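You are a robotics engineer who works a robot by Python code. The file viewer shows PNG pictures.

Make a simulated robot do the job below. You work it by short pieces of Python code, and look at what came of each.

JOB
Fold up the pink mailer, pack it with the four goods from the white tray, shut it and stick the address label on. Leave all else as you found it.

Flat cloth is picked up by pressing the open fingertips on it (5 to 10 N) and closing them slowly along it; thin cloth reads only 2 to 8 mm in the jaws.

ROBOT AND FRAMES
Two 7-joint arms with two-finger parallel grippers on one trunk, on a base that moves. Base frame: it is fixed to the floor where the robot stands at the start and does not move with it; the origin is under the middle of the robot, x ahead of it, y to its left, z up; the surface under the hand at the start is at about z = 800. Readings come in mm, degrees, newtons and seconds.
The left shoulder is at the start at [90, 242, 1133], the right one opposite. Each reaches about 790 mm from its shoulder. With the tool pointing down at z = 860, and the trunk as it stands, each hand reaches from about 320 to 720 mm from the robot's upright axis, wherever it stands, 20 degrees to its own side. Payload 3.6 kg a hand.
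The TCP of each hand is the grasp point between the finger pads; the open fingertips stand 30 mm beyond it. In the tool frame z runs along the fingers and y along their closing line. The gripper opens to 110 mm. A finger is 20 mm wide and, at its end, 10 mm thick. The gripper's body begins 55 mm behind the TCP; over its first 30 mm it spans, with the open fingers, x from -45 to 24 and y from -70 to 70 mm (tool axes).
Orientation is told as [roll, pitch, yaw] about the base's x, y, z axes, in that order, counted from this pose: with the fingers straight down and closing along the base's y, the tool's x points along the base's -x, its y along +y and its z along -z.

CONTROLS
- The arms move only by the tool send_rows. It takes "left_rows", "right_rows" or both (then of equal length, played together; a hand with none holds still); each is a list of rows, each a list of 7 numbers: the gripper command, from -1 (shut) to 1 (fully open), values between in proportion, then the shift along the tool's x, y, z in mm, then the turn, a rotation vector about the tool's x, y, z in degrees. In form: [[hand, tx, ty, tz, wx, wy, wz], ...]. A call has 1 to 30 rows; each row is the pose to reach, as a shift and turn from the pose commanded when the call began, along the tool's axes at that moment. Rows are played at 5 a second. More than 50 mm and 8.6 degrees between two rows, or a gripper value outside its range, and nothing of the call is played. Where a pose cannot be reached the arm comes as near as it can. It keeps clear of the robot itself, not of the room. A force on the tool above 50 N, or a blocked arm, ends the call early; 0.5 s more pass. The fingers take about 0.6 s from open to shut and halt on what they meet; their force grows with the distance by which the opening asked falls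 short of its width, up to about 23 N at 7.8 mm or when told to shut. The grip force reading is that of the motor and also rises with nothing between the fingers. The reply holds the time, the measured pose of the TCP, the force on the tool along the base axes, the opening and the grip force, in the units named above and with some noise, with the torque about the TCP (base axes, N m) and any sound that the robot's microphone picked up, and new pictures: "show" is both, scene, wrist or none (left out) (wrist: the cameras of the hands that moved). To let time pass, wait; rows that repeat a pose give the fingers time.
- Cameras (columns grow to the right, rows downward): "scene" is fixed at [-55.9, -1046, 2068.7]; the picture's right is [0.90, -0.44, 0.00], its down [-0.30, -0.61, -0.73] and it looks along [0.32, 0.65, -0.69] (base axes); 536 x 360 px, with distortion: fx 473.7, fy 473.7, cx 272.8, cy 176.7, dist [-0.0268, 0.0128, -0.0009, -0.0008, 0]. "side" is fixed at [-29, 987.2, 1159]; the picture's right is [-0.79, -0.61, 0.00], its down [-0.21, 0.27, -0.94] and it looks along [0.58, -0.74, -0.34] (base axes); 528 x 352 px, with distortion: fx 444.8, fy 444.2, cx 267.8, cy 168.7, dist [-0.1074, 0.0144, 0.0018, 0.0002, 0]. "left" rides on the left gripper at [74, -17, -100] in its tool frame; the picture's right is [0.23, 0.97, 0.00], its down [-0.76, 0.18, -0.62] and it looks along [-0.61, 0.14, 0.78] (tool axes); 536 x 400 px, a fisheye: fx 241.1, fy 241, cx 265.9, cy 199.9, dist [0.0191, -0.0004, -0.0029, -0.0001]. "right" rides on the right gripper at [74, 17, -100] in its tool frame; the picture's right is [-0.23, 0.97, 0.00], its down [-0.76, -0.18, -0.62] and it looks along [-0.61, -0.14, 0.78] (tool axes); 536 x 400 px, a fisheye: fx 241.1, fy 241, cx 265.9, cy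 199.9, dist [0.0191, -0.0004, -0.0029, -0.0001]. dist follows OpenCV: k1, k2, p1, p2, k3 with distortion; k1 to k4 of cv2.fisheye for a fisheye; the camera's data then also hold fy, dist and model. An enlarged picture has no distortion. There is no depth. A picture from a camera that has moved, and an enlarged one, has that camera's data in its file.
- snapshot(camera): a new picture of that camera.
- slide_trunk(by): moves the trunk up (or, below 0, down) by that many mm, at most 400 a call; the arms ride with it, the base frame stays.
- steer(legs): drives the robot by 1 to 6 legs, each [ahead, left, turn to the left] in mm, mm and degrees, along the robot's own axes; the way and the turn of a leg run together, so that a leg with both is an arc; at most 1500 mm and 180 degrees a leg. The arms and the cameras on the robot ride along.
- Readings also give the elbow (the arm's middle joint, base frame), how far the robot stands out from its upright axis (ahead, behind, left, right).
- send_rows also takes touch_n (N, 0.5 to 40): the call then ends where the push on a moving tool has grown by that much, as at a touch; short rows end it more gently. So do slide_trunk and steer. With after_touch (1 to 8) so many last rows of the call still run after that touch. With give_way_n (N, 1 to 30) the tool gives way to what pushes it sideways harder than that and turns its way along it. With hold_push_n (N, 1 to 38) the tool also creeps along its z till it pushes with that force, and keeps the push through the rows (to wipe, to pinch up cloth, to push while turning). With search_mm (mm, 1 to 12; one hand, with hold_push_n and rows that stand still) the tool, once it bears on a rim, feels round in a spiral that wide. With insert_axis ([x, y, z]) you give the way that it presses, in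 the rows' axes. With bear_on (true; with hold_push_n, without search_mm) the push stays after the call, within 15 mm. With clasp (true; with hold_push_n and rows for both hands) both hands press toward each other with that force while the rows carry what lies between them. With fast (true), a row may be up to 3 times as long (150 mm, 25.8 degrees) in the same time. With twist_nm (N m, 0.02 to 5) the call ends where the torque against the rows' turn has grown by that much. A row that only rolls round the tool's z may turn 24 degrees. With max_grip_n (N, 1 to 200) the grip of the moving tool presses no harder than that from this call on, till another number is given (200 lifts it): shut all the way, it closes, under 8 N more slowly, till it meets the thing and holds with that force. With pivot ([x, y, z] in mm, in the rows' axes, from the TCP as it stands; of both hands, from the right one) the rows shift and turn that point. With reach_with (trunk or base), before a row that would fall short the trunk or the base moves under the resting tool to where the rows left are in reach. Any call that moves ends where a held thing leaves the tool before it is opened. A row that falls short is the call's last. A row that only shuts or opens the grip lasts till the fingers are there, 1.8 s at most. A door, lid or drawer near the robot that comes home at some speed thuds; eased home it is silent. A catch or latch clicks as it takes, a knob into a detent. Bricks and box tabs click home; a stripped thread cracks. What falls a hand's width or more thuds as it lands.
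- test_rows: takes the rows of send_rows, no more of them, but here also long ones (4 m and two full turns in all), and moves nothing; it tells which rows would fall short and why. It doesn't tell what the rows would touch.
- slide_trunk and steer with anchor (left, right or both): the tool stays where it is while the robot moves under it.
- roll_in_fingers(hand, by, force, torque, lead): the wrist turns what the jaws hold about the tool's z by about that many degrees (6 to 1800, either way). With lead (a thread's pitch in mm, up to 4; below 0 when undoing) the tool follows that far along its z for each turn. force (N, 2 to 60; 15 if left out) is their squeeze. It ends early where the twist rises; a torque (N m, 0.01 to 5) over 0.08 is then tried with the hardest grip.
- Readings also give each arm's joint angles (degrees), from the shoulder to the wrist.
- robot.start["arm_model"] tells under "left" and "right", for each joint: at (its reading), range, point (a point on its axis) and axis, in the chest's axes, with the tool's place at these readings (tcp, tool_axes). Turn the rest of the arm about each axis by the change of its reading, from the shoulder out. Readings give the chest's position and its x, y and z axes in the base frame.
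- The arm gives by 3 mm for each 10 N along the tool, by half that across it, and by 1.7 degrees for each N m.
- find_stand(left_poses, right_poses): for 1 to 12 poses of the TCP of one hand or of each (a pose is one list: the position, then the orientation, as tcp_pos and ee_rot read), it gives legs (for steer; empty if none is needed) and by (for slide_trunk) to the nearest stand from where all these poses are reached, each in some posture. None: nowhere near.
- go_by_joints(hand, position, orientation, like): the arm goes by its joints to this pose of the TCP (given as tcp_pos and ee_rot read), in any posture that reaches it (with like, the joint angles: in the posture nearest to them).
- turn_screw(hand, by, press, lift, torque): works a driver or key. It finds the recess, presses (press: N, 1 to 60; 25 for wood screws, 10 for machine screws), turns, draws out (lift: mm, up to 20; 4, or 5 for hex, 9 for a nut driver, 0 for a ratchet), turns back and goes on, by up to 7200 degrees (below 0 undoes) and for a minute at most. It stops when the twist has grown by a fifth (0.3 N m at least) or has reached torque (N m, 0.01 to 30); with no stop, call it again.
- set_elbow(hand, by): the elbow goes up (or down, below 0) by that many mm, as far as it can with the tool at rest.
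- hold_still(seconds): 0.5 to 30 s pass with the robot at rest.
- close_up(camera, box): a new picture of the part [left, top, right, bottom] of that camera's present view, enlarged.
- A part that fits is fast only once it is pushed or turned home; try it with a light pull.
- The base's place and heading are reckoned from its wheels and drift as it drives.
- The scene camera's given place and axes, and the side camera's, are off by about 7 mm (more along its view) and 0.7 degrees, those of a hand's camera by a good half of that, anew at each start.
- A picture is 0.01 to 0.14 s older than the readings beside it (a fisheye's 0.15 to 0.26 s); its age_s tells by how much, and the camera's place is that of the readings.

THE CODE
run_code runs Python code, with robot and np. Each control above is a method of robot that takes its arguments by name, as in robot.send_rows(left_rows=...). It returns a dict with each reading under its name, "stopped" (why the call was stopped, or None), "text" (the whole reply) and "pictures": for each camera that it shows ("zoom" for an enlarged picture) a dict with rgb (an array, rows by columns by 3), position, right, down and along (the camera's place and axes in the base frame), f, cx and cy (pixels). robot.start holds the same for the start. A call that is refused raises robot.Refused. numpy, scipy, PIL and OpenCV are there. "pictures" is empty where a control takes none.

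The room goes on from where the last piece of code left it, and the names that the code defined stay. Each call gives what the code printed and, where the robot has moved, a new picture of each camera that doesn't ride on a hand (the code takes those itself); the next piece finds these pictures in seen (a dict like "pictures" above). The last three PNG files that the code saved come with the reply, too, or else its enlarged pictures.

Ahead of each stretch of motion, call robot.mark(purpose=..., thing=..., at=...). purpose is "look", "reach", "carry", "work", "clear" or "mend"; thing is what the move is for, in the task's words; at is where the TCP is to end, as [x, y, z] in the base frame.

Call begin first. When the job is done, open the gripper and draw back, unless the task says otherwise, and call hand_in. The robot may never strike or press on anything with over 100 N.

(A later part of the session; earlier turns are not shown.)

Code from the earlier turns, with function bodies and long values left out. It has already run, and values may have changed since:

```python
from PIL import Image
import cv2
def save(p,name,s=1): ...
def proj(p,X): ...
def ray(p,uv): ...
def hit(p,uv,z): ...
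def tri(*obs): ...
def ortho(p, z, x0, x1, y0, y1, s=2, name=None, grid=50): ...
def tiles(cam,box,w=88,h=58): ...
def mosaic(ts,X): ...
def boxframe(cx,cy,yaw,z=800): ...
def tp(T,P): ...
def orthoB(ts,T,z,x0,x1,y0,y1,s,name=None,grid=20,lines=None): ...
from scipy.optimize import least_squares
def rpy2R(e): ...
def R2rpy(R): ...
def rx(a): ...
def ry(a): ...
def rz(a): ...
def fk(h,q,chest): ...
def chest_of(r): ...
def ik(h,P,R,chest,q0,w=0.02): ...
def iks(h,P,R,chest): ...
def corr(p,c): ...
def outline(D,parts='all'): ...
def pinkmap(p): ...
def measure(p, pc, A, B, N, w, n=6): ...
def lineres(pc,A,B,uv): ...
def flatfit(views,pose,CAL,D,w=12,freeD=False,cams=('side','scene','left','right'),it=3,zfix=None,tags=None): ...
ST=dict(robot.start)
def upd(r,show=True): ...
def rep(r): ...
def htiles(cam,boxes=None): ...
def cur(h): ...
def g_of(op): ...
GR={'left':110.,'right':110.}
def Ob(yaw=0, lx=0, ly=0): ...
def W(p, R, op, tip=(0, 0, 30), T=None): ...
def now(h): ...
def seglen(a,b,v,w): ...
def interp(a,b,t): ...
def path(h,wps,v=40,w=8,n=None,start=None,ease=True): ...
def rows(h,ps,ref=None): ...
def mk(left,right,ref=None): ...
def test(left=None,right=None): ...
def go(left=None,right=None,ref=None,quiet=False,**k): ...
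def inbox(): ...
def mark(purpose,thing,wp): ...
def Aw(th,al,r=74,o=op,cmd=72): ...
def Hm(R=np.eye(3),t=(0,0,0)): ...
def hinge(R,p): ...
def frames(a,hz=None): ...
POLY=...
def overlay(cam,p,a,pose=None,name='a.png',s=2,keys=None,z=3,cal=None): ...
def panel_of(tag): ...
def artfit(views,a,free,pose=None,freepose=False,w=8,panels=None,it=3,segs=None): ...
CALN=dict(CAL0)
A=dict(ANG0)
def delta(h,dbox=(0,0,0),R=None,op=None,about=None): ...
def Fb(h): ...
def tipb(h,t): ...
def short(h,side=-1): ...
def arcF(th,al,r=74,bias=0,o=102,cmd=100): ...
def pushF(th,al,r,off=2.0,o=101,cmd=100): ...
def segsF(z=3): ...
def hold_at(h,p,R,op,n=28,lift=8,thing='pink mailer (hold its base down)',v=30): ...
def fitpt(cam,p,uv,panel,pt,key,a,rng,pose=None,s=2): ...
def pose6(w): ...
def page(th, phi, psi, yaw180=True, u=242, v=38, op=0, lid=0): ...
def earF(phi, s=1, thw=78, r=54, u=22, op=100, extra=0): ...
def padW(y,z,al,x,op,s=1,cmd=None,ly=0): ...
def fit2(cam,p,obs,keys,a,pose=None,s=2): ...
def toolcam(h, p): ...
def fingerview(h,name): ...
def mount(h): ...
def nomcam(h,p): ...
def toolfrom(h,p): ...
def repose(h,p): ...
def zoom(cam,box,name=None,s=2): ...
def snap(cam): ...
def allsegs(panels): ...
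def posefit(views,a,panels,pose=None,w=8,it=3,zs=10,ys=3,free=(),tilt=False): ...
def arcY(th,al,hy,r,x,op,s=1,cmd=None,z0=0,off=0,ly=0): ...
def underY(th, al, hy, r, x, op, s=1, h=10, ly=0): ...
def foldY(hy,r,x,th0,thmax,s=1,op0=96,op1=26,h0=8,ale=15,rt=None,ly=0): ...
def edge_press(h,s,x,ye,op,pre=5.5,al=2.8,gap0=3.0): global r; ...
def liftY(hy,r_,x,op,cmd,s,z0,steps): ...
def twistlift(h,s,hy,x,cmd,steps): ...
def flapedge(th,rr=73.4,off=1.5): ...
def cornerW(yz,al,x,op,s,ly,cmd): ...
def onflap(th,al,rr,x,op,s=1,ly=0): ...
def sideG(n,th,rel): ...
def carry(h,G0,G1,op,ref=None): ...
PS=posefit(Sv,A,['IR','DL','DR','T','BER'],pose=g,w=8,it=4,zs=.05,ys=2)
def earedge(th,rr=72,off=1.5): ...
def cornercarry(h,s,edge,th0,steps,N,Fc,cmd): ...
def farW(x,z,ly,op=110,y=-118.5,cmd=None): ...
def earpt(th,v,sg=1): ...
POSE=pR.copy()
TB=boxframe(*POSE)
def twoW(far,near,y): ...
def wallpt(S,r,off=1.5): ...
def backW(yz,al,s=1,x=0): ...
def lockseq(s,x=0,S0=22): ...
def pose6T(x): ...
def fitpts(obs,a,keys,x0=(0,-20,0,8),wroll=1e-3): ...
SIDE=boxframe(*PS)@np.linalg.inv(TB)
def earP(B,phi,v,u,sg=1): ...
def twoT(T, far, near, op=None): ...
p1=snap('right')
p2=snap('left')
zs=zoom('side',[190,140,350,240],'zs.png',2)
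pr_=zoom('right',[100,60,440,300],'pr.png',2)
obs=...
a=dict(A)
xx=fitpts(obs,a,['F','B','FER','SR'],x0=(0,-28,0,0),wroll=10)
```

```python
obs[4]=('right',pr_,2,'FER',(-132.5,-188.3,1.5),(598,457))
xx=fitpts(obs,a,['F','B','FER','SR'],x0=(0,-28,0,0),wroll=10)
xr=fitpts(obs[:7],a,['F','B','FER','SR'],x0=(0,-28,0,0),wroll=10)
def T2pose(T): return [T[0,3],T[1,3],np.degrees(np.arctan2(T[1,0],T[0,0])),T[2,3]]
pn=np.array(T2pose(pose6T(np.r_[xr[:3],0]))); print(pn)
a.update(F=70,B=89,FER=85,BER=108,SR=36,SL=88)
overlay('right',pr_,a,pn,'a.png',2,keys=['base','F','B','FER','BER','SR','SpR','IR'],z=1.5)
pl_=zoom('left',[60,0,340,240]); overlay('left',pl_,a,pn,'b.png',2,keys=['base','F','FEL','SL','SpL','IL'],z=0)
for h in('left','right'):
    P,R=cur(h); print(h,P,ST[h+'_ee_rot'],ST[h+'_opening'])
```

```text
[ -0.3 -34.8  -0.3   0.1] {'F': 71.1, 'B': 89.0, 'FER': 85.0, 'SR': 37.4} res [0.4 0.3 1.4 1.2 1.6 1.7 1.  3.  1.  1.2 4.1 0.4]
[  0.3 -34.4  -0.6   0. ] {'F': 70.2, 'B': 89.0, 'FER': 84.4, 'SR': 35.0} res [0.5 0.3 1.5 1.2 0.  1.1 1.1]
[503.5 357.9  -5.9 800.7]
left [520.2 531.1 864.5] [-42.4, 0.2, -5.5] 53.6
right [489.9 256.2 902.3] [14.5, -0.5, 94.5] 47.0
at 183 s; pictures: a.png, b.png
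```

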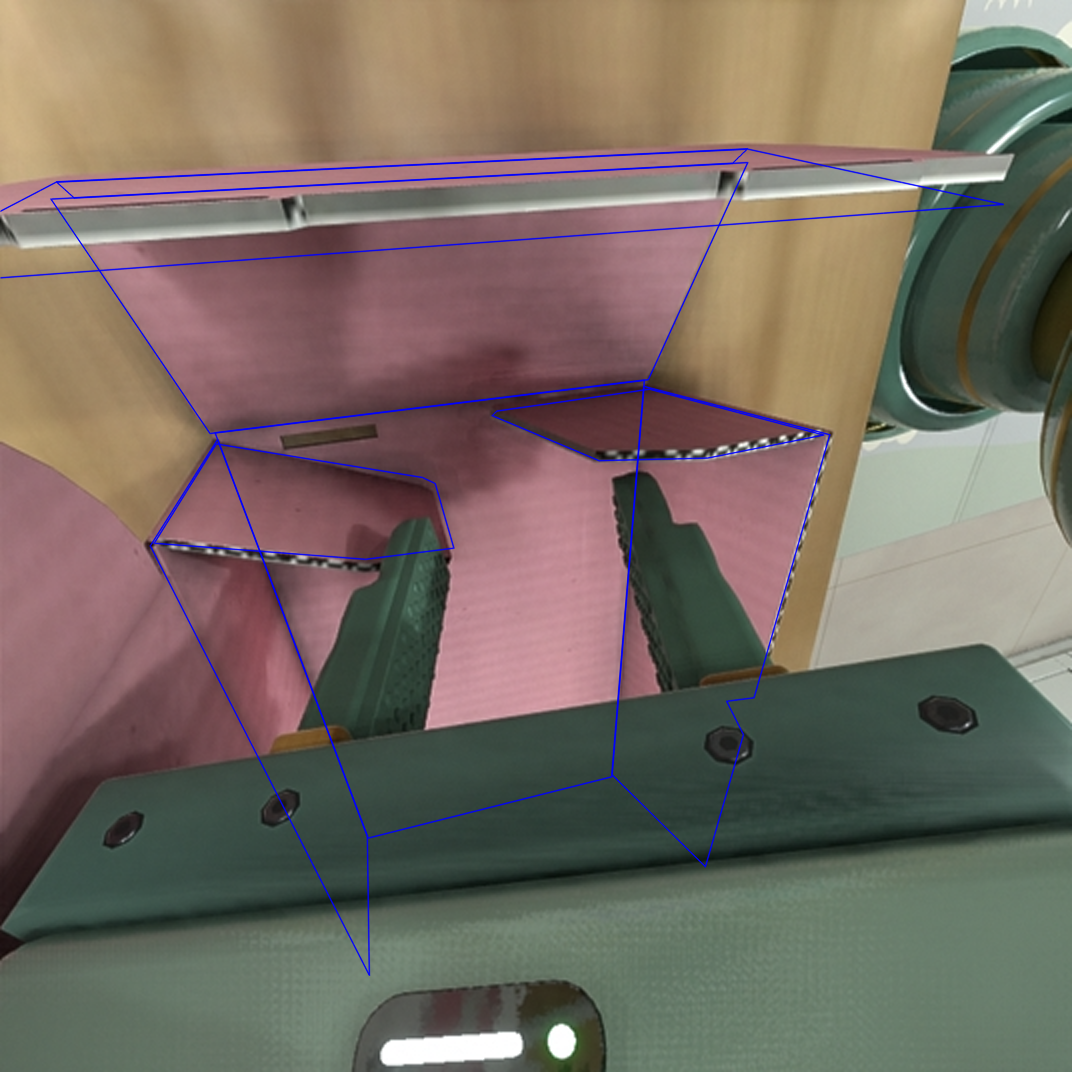

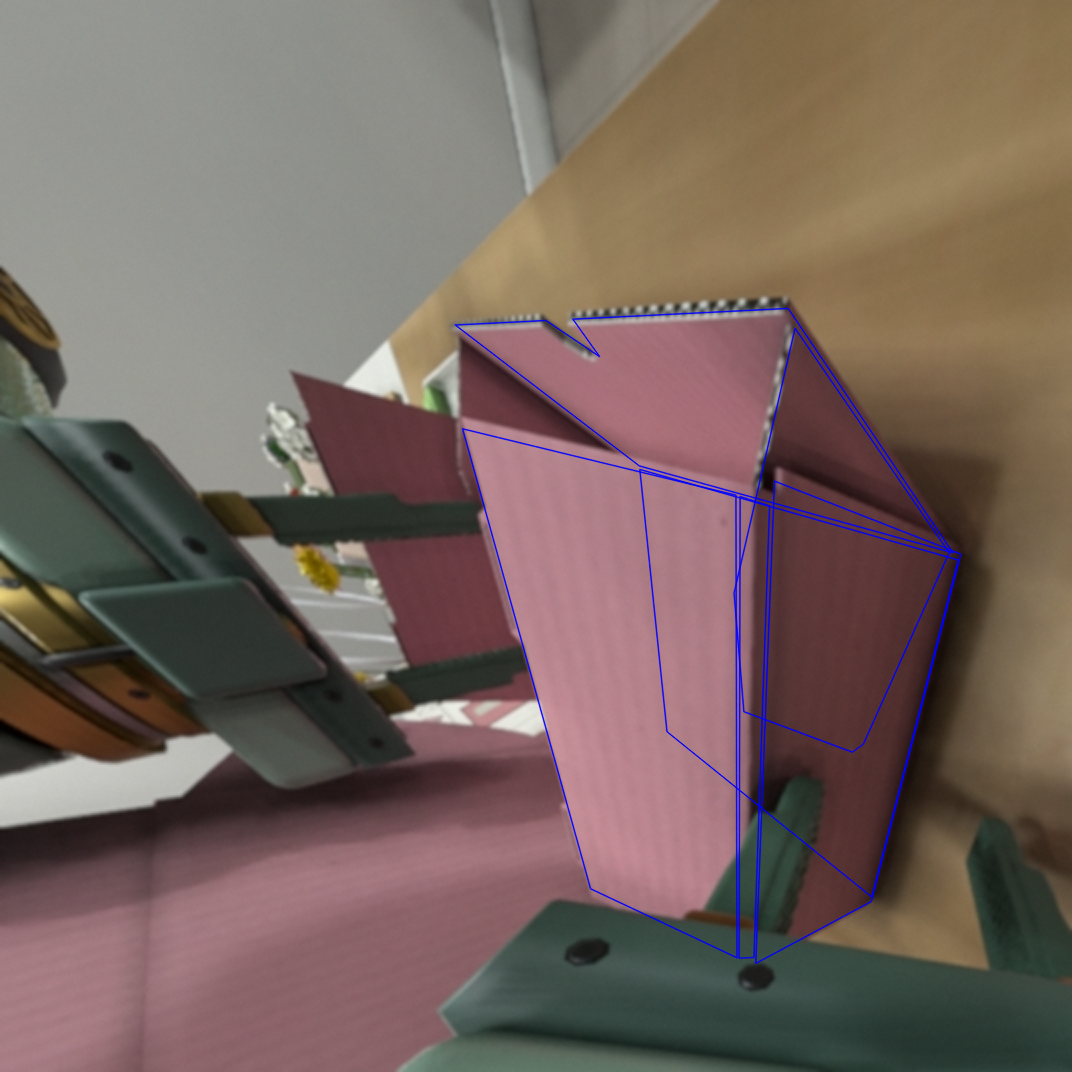

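```python
a.update(BER=110,SL=87)
v=[('right',pr_),('left',pl_)]
pn2=posefit(v,a,['F','FER','SL','SR','base'],pose=pn,w=10,zs=.3,free=('F','FER','SL','SR'))
PS_old=np.array(PS); TB_old=TB.copy()
def setpose(p):
    global POSE,TB,PS
    POSE=np.array(p,float); TB=boxframe(*POSE); PS=np.array(T2pose(SIDE@TB))
setpose((np.array(pn)+np.array(pn2))/2); print(POSE,PS)
op=ST['right_opening']
for nm,t in [('far back',(0,-op/2-10,30)),('far pad',(0,-op/2,30)),('near pad',(0,op/2,30)),('near back',(0,op/2+10,30)),('body far',(0,-70,-55)),('body far2',(0,-70,-85)),('bodyfar x+',(24,-70,-85)),('bodyfar x-',(-45,-70,-85))]:
    print(nm,tipb('right',t))
op=ST['left_opening']
for nm,t in [('inner back',(0,-op/2-10,30)),('outer pad',(0,op/2,30))]: print(nm,tipb('left',t))
for v_,u_ in[(46.7,69),(52,66.4),(58,63.4),(72,56.5)]:
    print(v_,earP(89,111,v_,u_,1),earP(70.5,85,v_,u_,-1),earP(88,103,v_,u_,-1))
print(GR)
```

```text
n 23 med 0.04 [505.15, 353.35, -5.7, 800.7] {'F': 67.0, 'FER': 90.6, 'SL': 87.0, 'SR': 36.0} ['F', 'FER']
[504.3 355.6  -5.8 800.7] [498.8 355.3  -6.3 800.3]
far back [ 20.2 -95.6  64.2]
far pad [ 10.7 -97.3  66.7]
near pad [ -34.1 -105.6   78.4]
near back [ -43.6 -107.3   80.9]
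body far [ 76.  -86.1 137.3]
body far2 [ 83.4 -85.  166.4]
bodyfar x+ [  87.7 -108.6  166.2]
bodyfar x- [ 75.4 -40.7 166.8]
inner back [ -1.7 128.8  66.5]
outer pad [ -2.1 175.8  23.6]
46.7 [ 33.6 -99.6  71.3] [ -55.2 -120.4   82.1] [ -32.9 -105.8   72. ]
52 [ 28.6 -97.7  68.7] [ -49.3 -120.8   81.4] [ -27.7 -104.6   69.6]
58 [ 23.  -95.5  65.8] [ -42.7 -121.4   80.6] [ -21.7 -103.3   66.8]
72 [  9.8 -90.5  59.2] [ -27.2 -122.6   78.7] [  -7.9 -100.1   60.4]
{'left': 54.0, 'right': np.float64(46.53590557261271)}
at 183 s; pictures: none, as the robot has not moved
```

```python
obsL=[('left',pl_,2,'F',(-150,116.8,0),(790,301)),('left',pl_,2,'F',(-150,-116.8,1.5),(455,324)),('left',pl_,2,'base',(-77,120,0),(960,553)),('left',pl_,2,'SL',(77.6,120,0),(872,900)),('left',pl_,2,'SL',(-77.6,193,0),(776,468))]
a.update(F=70,SL=86)
xa=fitpts(obs[:7]+obsL,a,['F','B','FER','SL'],x0=(0,2,0,0),wroll=10)
xl=fitpts(obsL,a,['F','SL'],x0=(0,2,0,0),wroll=10)
setpose(T2pose(pose6T(np.r_[xa[:3],0]))); print(POSE)
def twoE(far,near,nback=0):
    far=tp(TB,far); near=tp(TB,near); yv=near-far; d=np.linalg.norm(yv); yv/=d
    z=np.array([0,0,-1.]); z-=yv*(z@yv); z/=np.linalg.norm(z); R=np.array([np.cross(yv,z),yv,z]).T
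    op=d-10-nback
    return (far+yv*(10+op/2)-30*z,R,op)
op=ST['right_opening']; f0=tipb('right',(0,-op/2-10,30)); n0=tipb('right',(0,op/2,30)); print(f0,n0)
print(twoE(f0,n0)[0]-cur('right')[0],R2rpy(twoE(f0,n0)[1]),twoE(f0,n0)[2])
print(earP(70.3,84.5,58,63.4,-1),earP(89,111,58,63.4,1))
```

```text
[-1.8  2.2  0.1 -0. ] {'F': 69.9, 'B': 88.8, 'FER': 84.4, 'SL': 88.4} res [0.6 0.7 1.8 1.  0.5 1.1 1.  0.5 1.4 0.6 0.8 0.9]
[-2.3  2.4 -0.  -0. ] {'F': 69.8, 'SL': 88.7} res [0.7 0.6 1.  0.8 0.7]
[502.8 358.   -5.7 800.7]
[ 21.7 -97.9  64.2] [ -32.6 -107.7   78.4]
[-0.   0.3  0. ] [14.5  0.  94.6] 46.99999999999996
[ -43.  -121.9   80.7] [ 23.  -95.5  65.8]
at 183 s; pictures: none, as the robot has not moved
```

```python
f1=np.array([21.0,-101,64.2])
ws=[twoE(f0,(-41,-109,84.2)),twoE(f1,(-42.5,-121,84.2)),twoE(f1,(-42.5,-121,79.3))]
mark('mend','front ear of the mailer',ws[-1])
pp=path('right',ws,v=4,w=2.5); print(len(pp),[round(w[2],1) for w in pp])
test(right=pp)
r=go(right=pp); print(Fb('right'),Fb('left'))
op=ST['right_opening']; print(tipb('right',(0,-op/2-10,30)),tipb('right',(0,op/2,30)))
pr_=zoom('right',[100,60,440,300],'pr.png',2)
```

```text
7 [np.float64(50.6), np.float64(57.0), np.float64(57.9), np.float64(58.8), np.float64(59.4), np.float64(58.6), np.float64(58.3)]
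TEST every row is in reach
l [520.5 530.9 864.1] [-42.4   0.2  -5.6] F [0.9 1.  0.1] T [0.01, -0.02, 0.02] op 53.1 0.0 q [ 61  56 -55  94 133 -87  45]
r [483.5 248.2 902.9] [ 12.9   0.1 101.8] F [ 2.5  0.1 10.1] T [-0.09, 0.14, 0.02] op 58.5 0.0 q [  84   16  -74   92  136 -137   24]
clock: 184.7 |right joints allow a turn about the tool's z of: [200.0, -210.0]
  tips in box: ('l', array([  0.5, 153.6,  41.2])) ('r', array([ -14.7, -113.2,   73. ]))
[ 2.5  0.3 10.1] [0.8 1.1 0.1]
[  21.8 -101.8   64.2] [ -41.9 -121.8   79.5]
at 185 s; pictures: scene, side, pr.png
```

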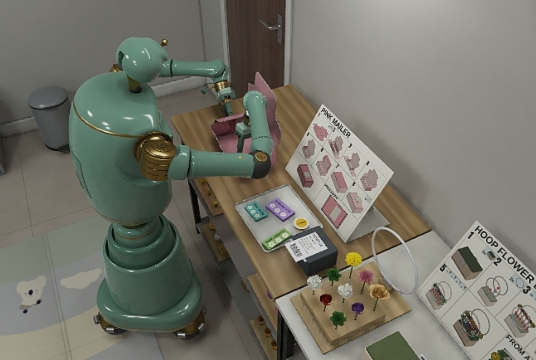

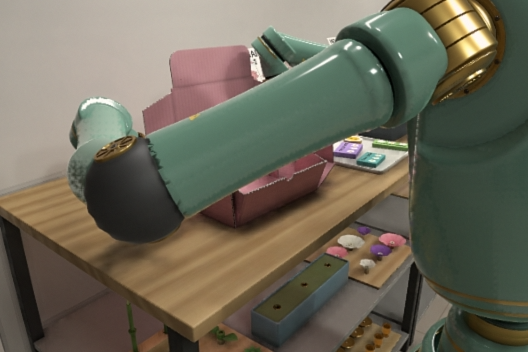

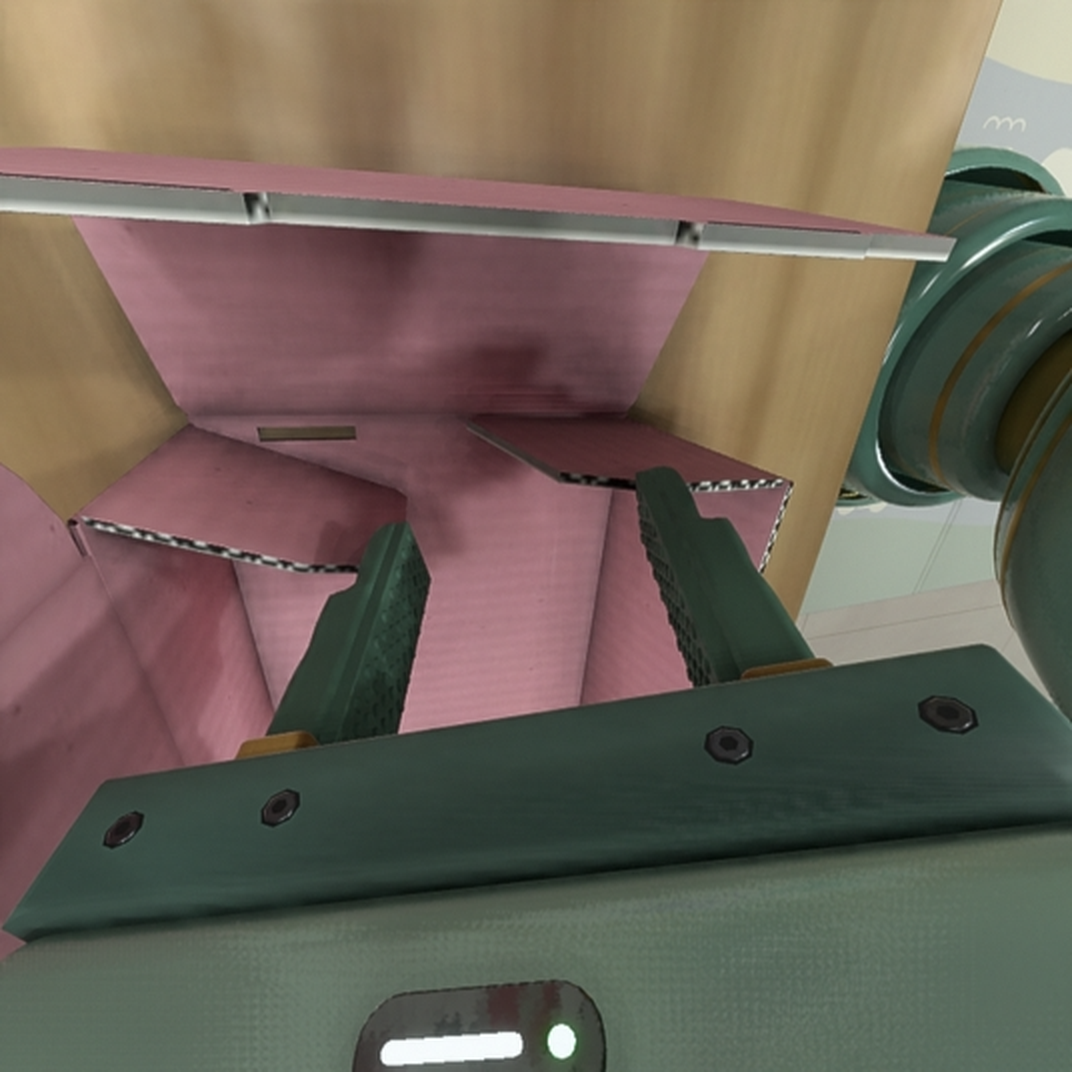

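```python
def tipov(cam,p,im,s=2,h=None):
    h=h or cam; P,R=cur(h); op=ST[h+'_opening']; pc=corr(p,CALN[cam])
    for sg in(1,-1):
        X=np.array([P+R@np.array([x,sg*(op/2+y),30]) for x,y in[(10,0),(10,10),(-10,10),(-10,0),(10,0)]])
        uv=(proj(pc,X)+.5)*s-.5; cv2.polylines(im,[np.round(uv*16).astype(np.int32)],False,(255,255,0),1,cv2.LINE_AA,4)
    return im
ob=[('right',pr_,2,'F',(-150,-116.8,1.5),(789,483)),('right',pr_,2,'B',(150,-116.8,1.5),(75,522)),
('right',pr_,2,'base',(54.5,-115.1,3),(258,427)),('right',pr_,2,'base',(25.5,-115.1,3),(354,427)),
('right',pr_,2,'FER',(-132.5,-188.3,1.5),(562,477)),('right',pr_,2,'BER',(145,-163,1.5),(310,569)),('right',pr_,2,'base',(76,-118,3),(190,423))]
xq=fitpts(ob,a,['F','B','FER','BER'],x0=(0,0,0,0),wroll=10)
a.update(zip(['F','B','FER','BER'],xq[4:]))
im=overlay('right',pr_,a,T2pose(pose6T(np.r_[xq[:3],0])),None,2,keys=['F','B','FER','BER'],z=1.5)
Image.fromarray(tipov('right',pr_,im)).save('a.png')
```

```text
[ 3.7 -4.9  1.3 -0. ] {'F': 70.5, 'B': 86.1, 'FER': 83.5, 'BER': 109.9} res [0.6 1.  1.2 1.  0.2 1.  0.6]
at 185 s; pictures: a.png
```

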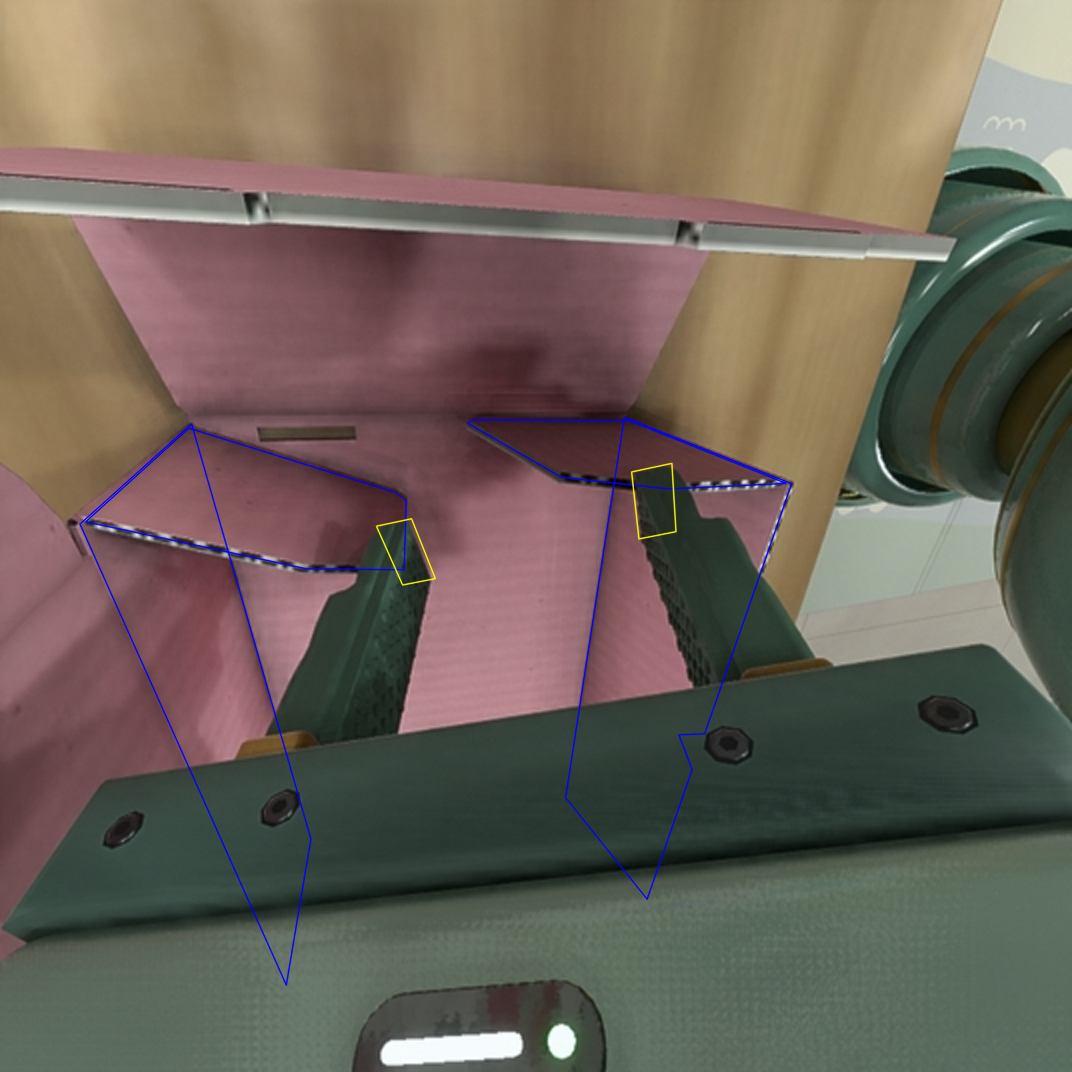

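```python
z1=zoom('right',[195,190,275,270],'z1.png',2)
pl2=zoom('left',[60,0,340,240],'pl.png',2)
zs=zoom('side',[190,140,350,240],'zs.png',2)
```

```text
at 185 s; pictures: z1.png, pl.png, zs.png
```

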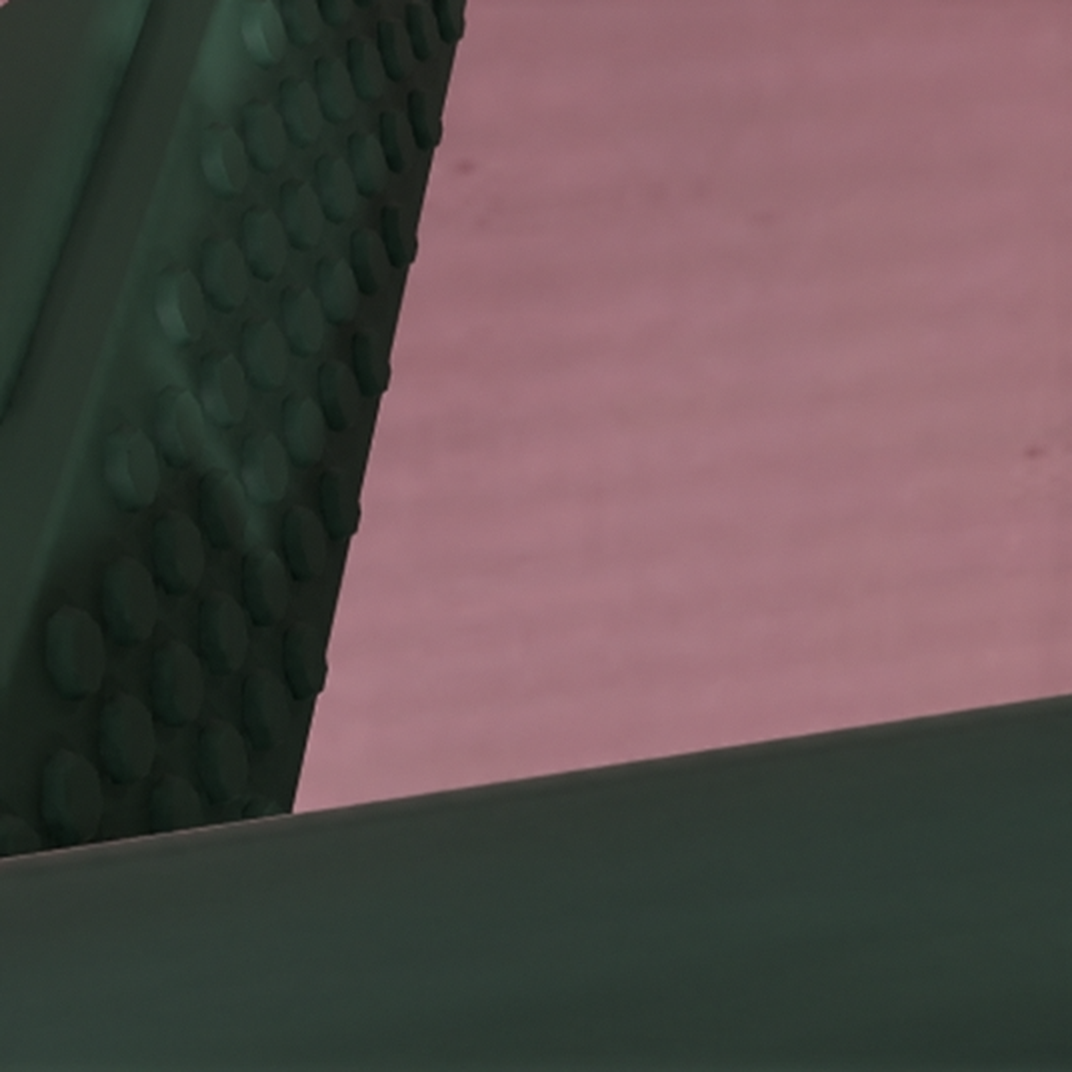

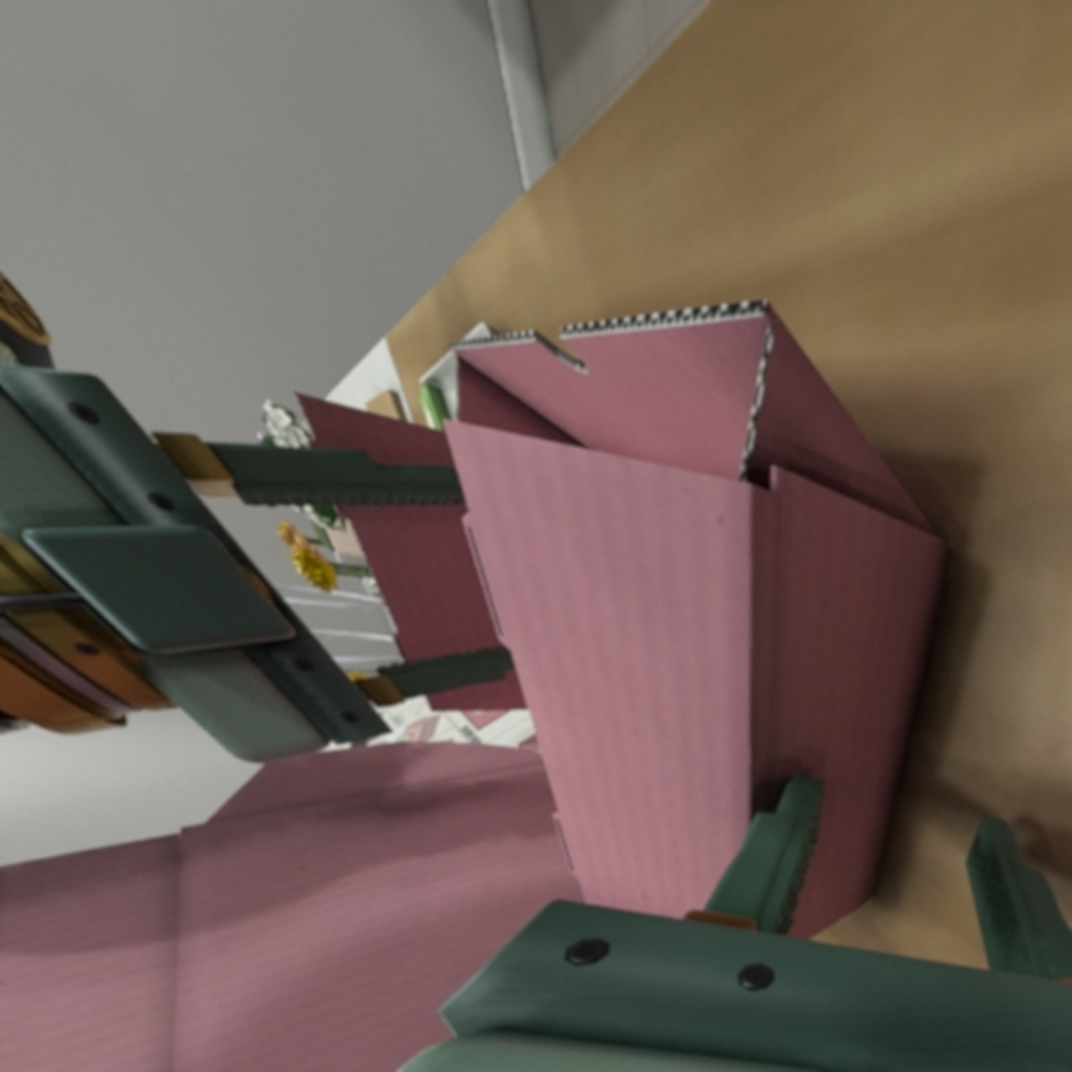

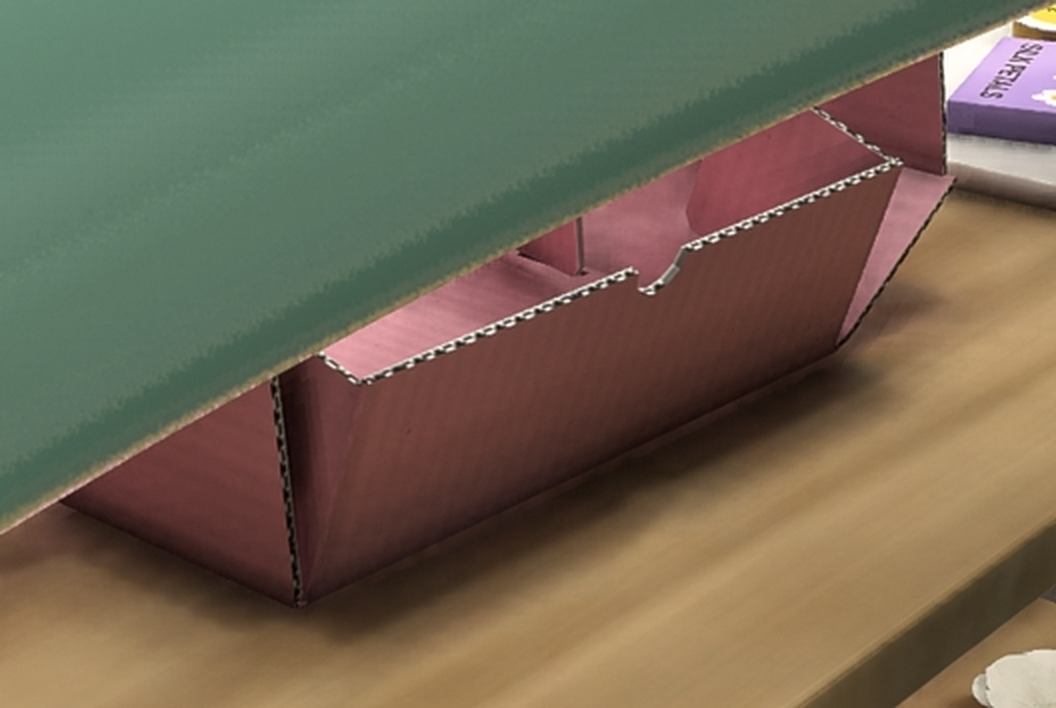

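```python
oL=[('left',pl2,2,'F',(-150,116.8,0),(767,301)),('left',pl2,2,'F',(-150,-116.8,1.5),(456,349)),('left',pl2,2,'base',(-77,120,0),(946,539)),('left',pl2,2,'SL',(77.6,120,0),(876,891)),('left',pl2,2,'SL',(-77.6,193,0),(772,465))]
oS=[('side',zs,2,'base',(-76,119.5,0),(298,604)),('side',zs,2,'F',(-150,116.8,1.5),(362,382)),('side',zs,2,'F',(-150,-116.8,1.5),(900,161)),('side',zs,2,'base',(-76.5,-118,0),(836,348)),('side',zs,2,'SR',(-77.6,-194,1.5),(954,177))]
xq=fitpts(ob+oL+oS,a,['F','B','FER','BER','SL','SR'],x0=(0,0,0,0))
fitpts(oL,a,['F','SL'],x0=(0,0,0,0))
print('before'); fitpts(obs+obsL,a,['F','B','FER','SL','SR'],x0=(0,0,0,0))
z1=zoom('right',[165,150,265,230],'z1.png',2)
```

```text
[ 2.9 -4.4  1.6  0. ] {'F': 70.9, 'B': 85.9, 'FER': 83.4, 'BER': 109.0, 'SL': 84.2, 'SR': 37.2} res [0.4 1.4 1.8 1.1 0.8 0.9 0.3 1.3 2.3 1.6 6.  0.4 3.2 2.2 2.7 3.7 0.8]
[ 1.8 -7.1  1.8 -0.9] {'F': 70.4, 'SL': 87.1} res [1.4 1.5 0.7 3.3 0.7]
before
[-0.   0.   0.1  0.2] {'F': 70.4, 'B': 88.8, 'FER': 84.6, 'SL': 87.4, 'SR': 37.6} res [0.3 0.6 1.8 1.1 0.4 1.2 0.8 3.1 1.4 2.  4.3 0.3 1.4 2.2 0.6 1.3 0.6]
at 185 s; pictures: z1.png
```

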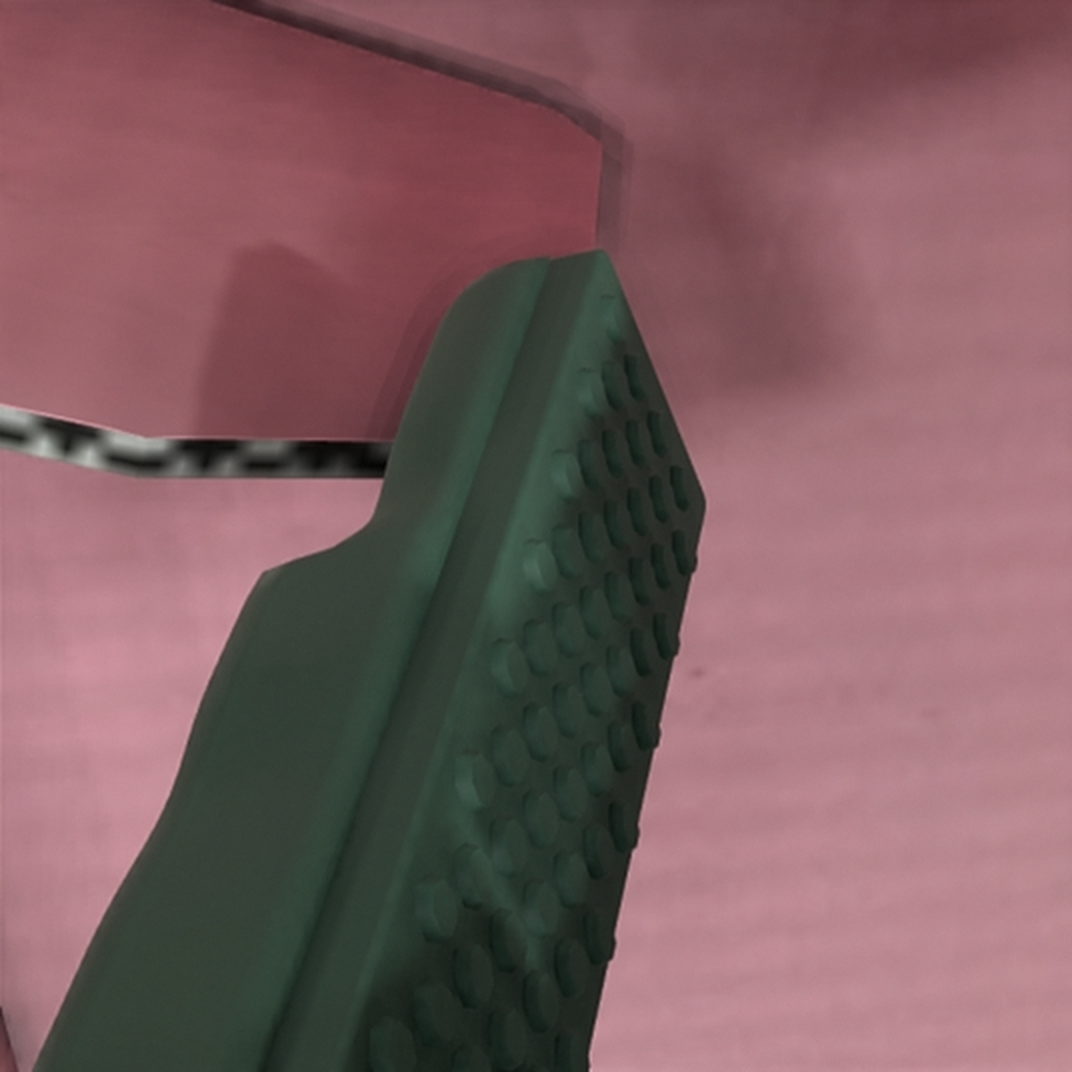

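```python
setpose(T2pose(pose6T(np.r_[xq[:3],0]))); print(POSE)
a.update(zip(['F','B','FER','BER','SL','SR'],xq[4:]))
cf=lambda op:np.array([-5,-(op/2+8),30.]); cn=lambda op:np.array([5,op/2+6.5,30.])
op=ST['right_opening']; M0=frames(a)
pf=tp(np.linalg.inv(M0['BER']),tipb('right',cf(op))); pnr=tp(np.linalg.inv(M0['FER']),tipb('right',cn(op))); print(pf,pnr)
P0,R0=cur('right'); R0b=TB[:3,:3].T@R0
def earhold(F,B,pF,pB,dn=0,off=(0,0,0)):
    b=dict(a); b.update(F=F,B=B,FER=pF,BER=pB); M=frames(b); Xf=tp(M['BER'],pf); Xn=tp(M['FER'],pnr)+[0,0,dn]
    def pose(x): return x[:3],ry(x[3])@rz(x[4])@R0b,x[5]
    def f(x):
        P,R,o=pose(x); return np.r_[P+R@cf(o)-Xf,P+R@cn(o)-Xn]
    s=least_squares(f,[0,-110,100,0,0,50]); P,R,o=pose(s.x)
    return (tp(TB,P+np.array(off)),TB[:3,:3]@R,o+GR['right']-ST['right_opening'])
wr=[]
for t in np.linspace(0,1,7)[1:]:
    k=min(1,t*4); w=earhold(a['F']+t*(87.5-a['F']),a['B']+t*(88-a['B']),a['FER']+t*(100-a['FER']),a['BER']+t*(106-a['BER']),-0.8*min(1,t*2.5),(1.4*k,0,-0.7*k)); wr.append(w)
    print(np.round(tp(np.linalg.inv(TB),w[0]),1),np.round(R2rpy(w[1]),1),round(w[2],1))
ib=lambda op:(0,-op/2-10,30)
c0=tipb('left',ib(ST['left_opening'])); print(c0); rr=np.hypot(c0[1]-119,c0[2]-1.5); t0=np.degrees(np.arctan2(c0[2]-1.5,c0[1]-119))
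def innerW(y,z,al,op,x=0,s=1): return W((x,s*y,z),Ob(0,-s*al,0),op,(0,-s*(op/2+10),30))
wl=[innerW(119+r_*np.cos(np.radians(t)),1.5+r_*np.sin(np.radians(t)),al,54,c0[0]) for t,r_,al in[(t0-8,rr-1,41),(t0-16,rr-1.5,39),(t0-24,rr-1,37)]]+[innerW(178,66,37,54),innerW(186,95,38,70),innerW(172,135,40,100)]
pr=path('right',wr,n=14); pl=path('left',wl[:3],n=7,ease=False)+path('left',wl[3:],n=7,start=wl[2],ease=False)
test(pl,pr)
```

```text
[505.3 353.3  -4.1 800.7]
[ 134.4 -187.5    1. ] [-143.5 -164.6    0.8]
[ -11.5 -105.7  100.8] [ 13.    0.1 100.5] 52.7
[  -9.4 -105.    99.5] [12.9  0.1 98.8] 47.2
[  -7.9 -104.3   98.5] [12.8  0.1 96.9] 41.9
[  -6.5 -103.7   97.4] [12.5  0.2 94.5] 36.8
[  -5.4 -103.1   96.3] [11.9  0.2 91.6] 31.9
[  -4.6 -102.6   95.2] [10.8  0.2 88.1] 27.2
[  1.4 131.   65.9]
TEST every row is in reach
at 185 s; pictures: scene, side
```

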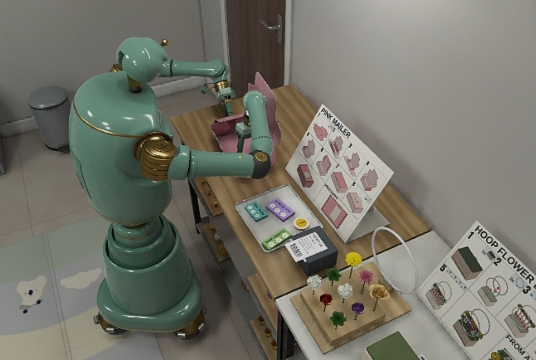

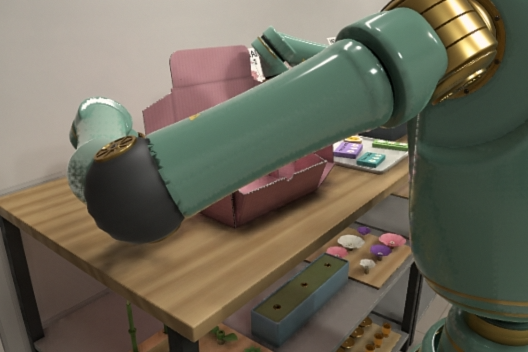

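```python
def eh(t,off=(1.6,0,-1.2)): return earhold(a['F']+t*(87.5-a['F']),a['B']+t*(88-a['B']),a['FER']+t*(100-a['FER']),a['BER']+t*(106-a['BER']),-0.8*min(1,t*2.5),off)
E=[eh(t) for t in np.arange(9)/8]
ops=[GR['right']]*2+[e[2] for e in E[1:]]
pr=[(e[0],e[1],o) for e,o in zip(E+[E[-1]],ops)]
print(np.round(ops,1))
pl=path('left',wl[:3],n=6,ease=False)+path('left',wl[3:],n=6,start=wl[2],ease=False)
print([round(w[2],1) for w in pl])
mark('work','walls of the pink mailer',E[-1])
r=go(pl,pr); print(Fb('right'),Fb('left'))
pr_=zoom('right',[100,60,440,300],'pr.png',2); pl2=zoom('left',[60,0,400,260],'pl.png',2); zs=zoom('side',[170,120,350,240],'zs.png',2)
```

```text
[58.3 58.3 54.1 49.9 45.9 41.9 38.1 34.4 30.7 27.2]
[np.float64(54.0), np.float64(54.0), np.float64(54.0), np.float64(54.0), np.float64(54.0), 54.0, np.float64(54.0), np.float64(55.1), np.float64(63.0), np.float64(71.7), np.float64(85.8), 100.0]
l [520.6 589.5 918.1] [-39.6  -0.1  -4.1] F [ 0.1 -0.3  0. ] T [0.0, -0.02, 0.03] op 100.2 0.1 q [ 66  64 -54  94 141 -96  48]
r [493.7 252.1 893.9] [11.3  0.1 88.4] F [-1.2 -0.6  3.2] T [-0.07, 0.07, 0.0] op 27.1 0.7 q [  83   16  -73   91  130 -131   32]
clock: 188.4 |left joints allow a turn about the tool's z of: [260.0, -140.0] |right joints allow a turn about the tool's z of: [190.0, -220.0]
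  tips in box: ('l', array([ -1.4, 217.5,  94.3])) ('r', array([ -10.3, -102.1,   63.8]))
[-1.2 -0.7  3.2] [ 0.1 -0.3  0. ]
at 188 s; pictures: scene, side, pr.png, pl.png, zs.png
```

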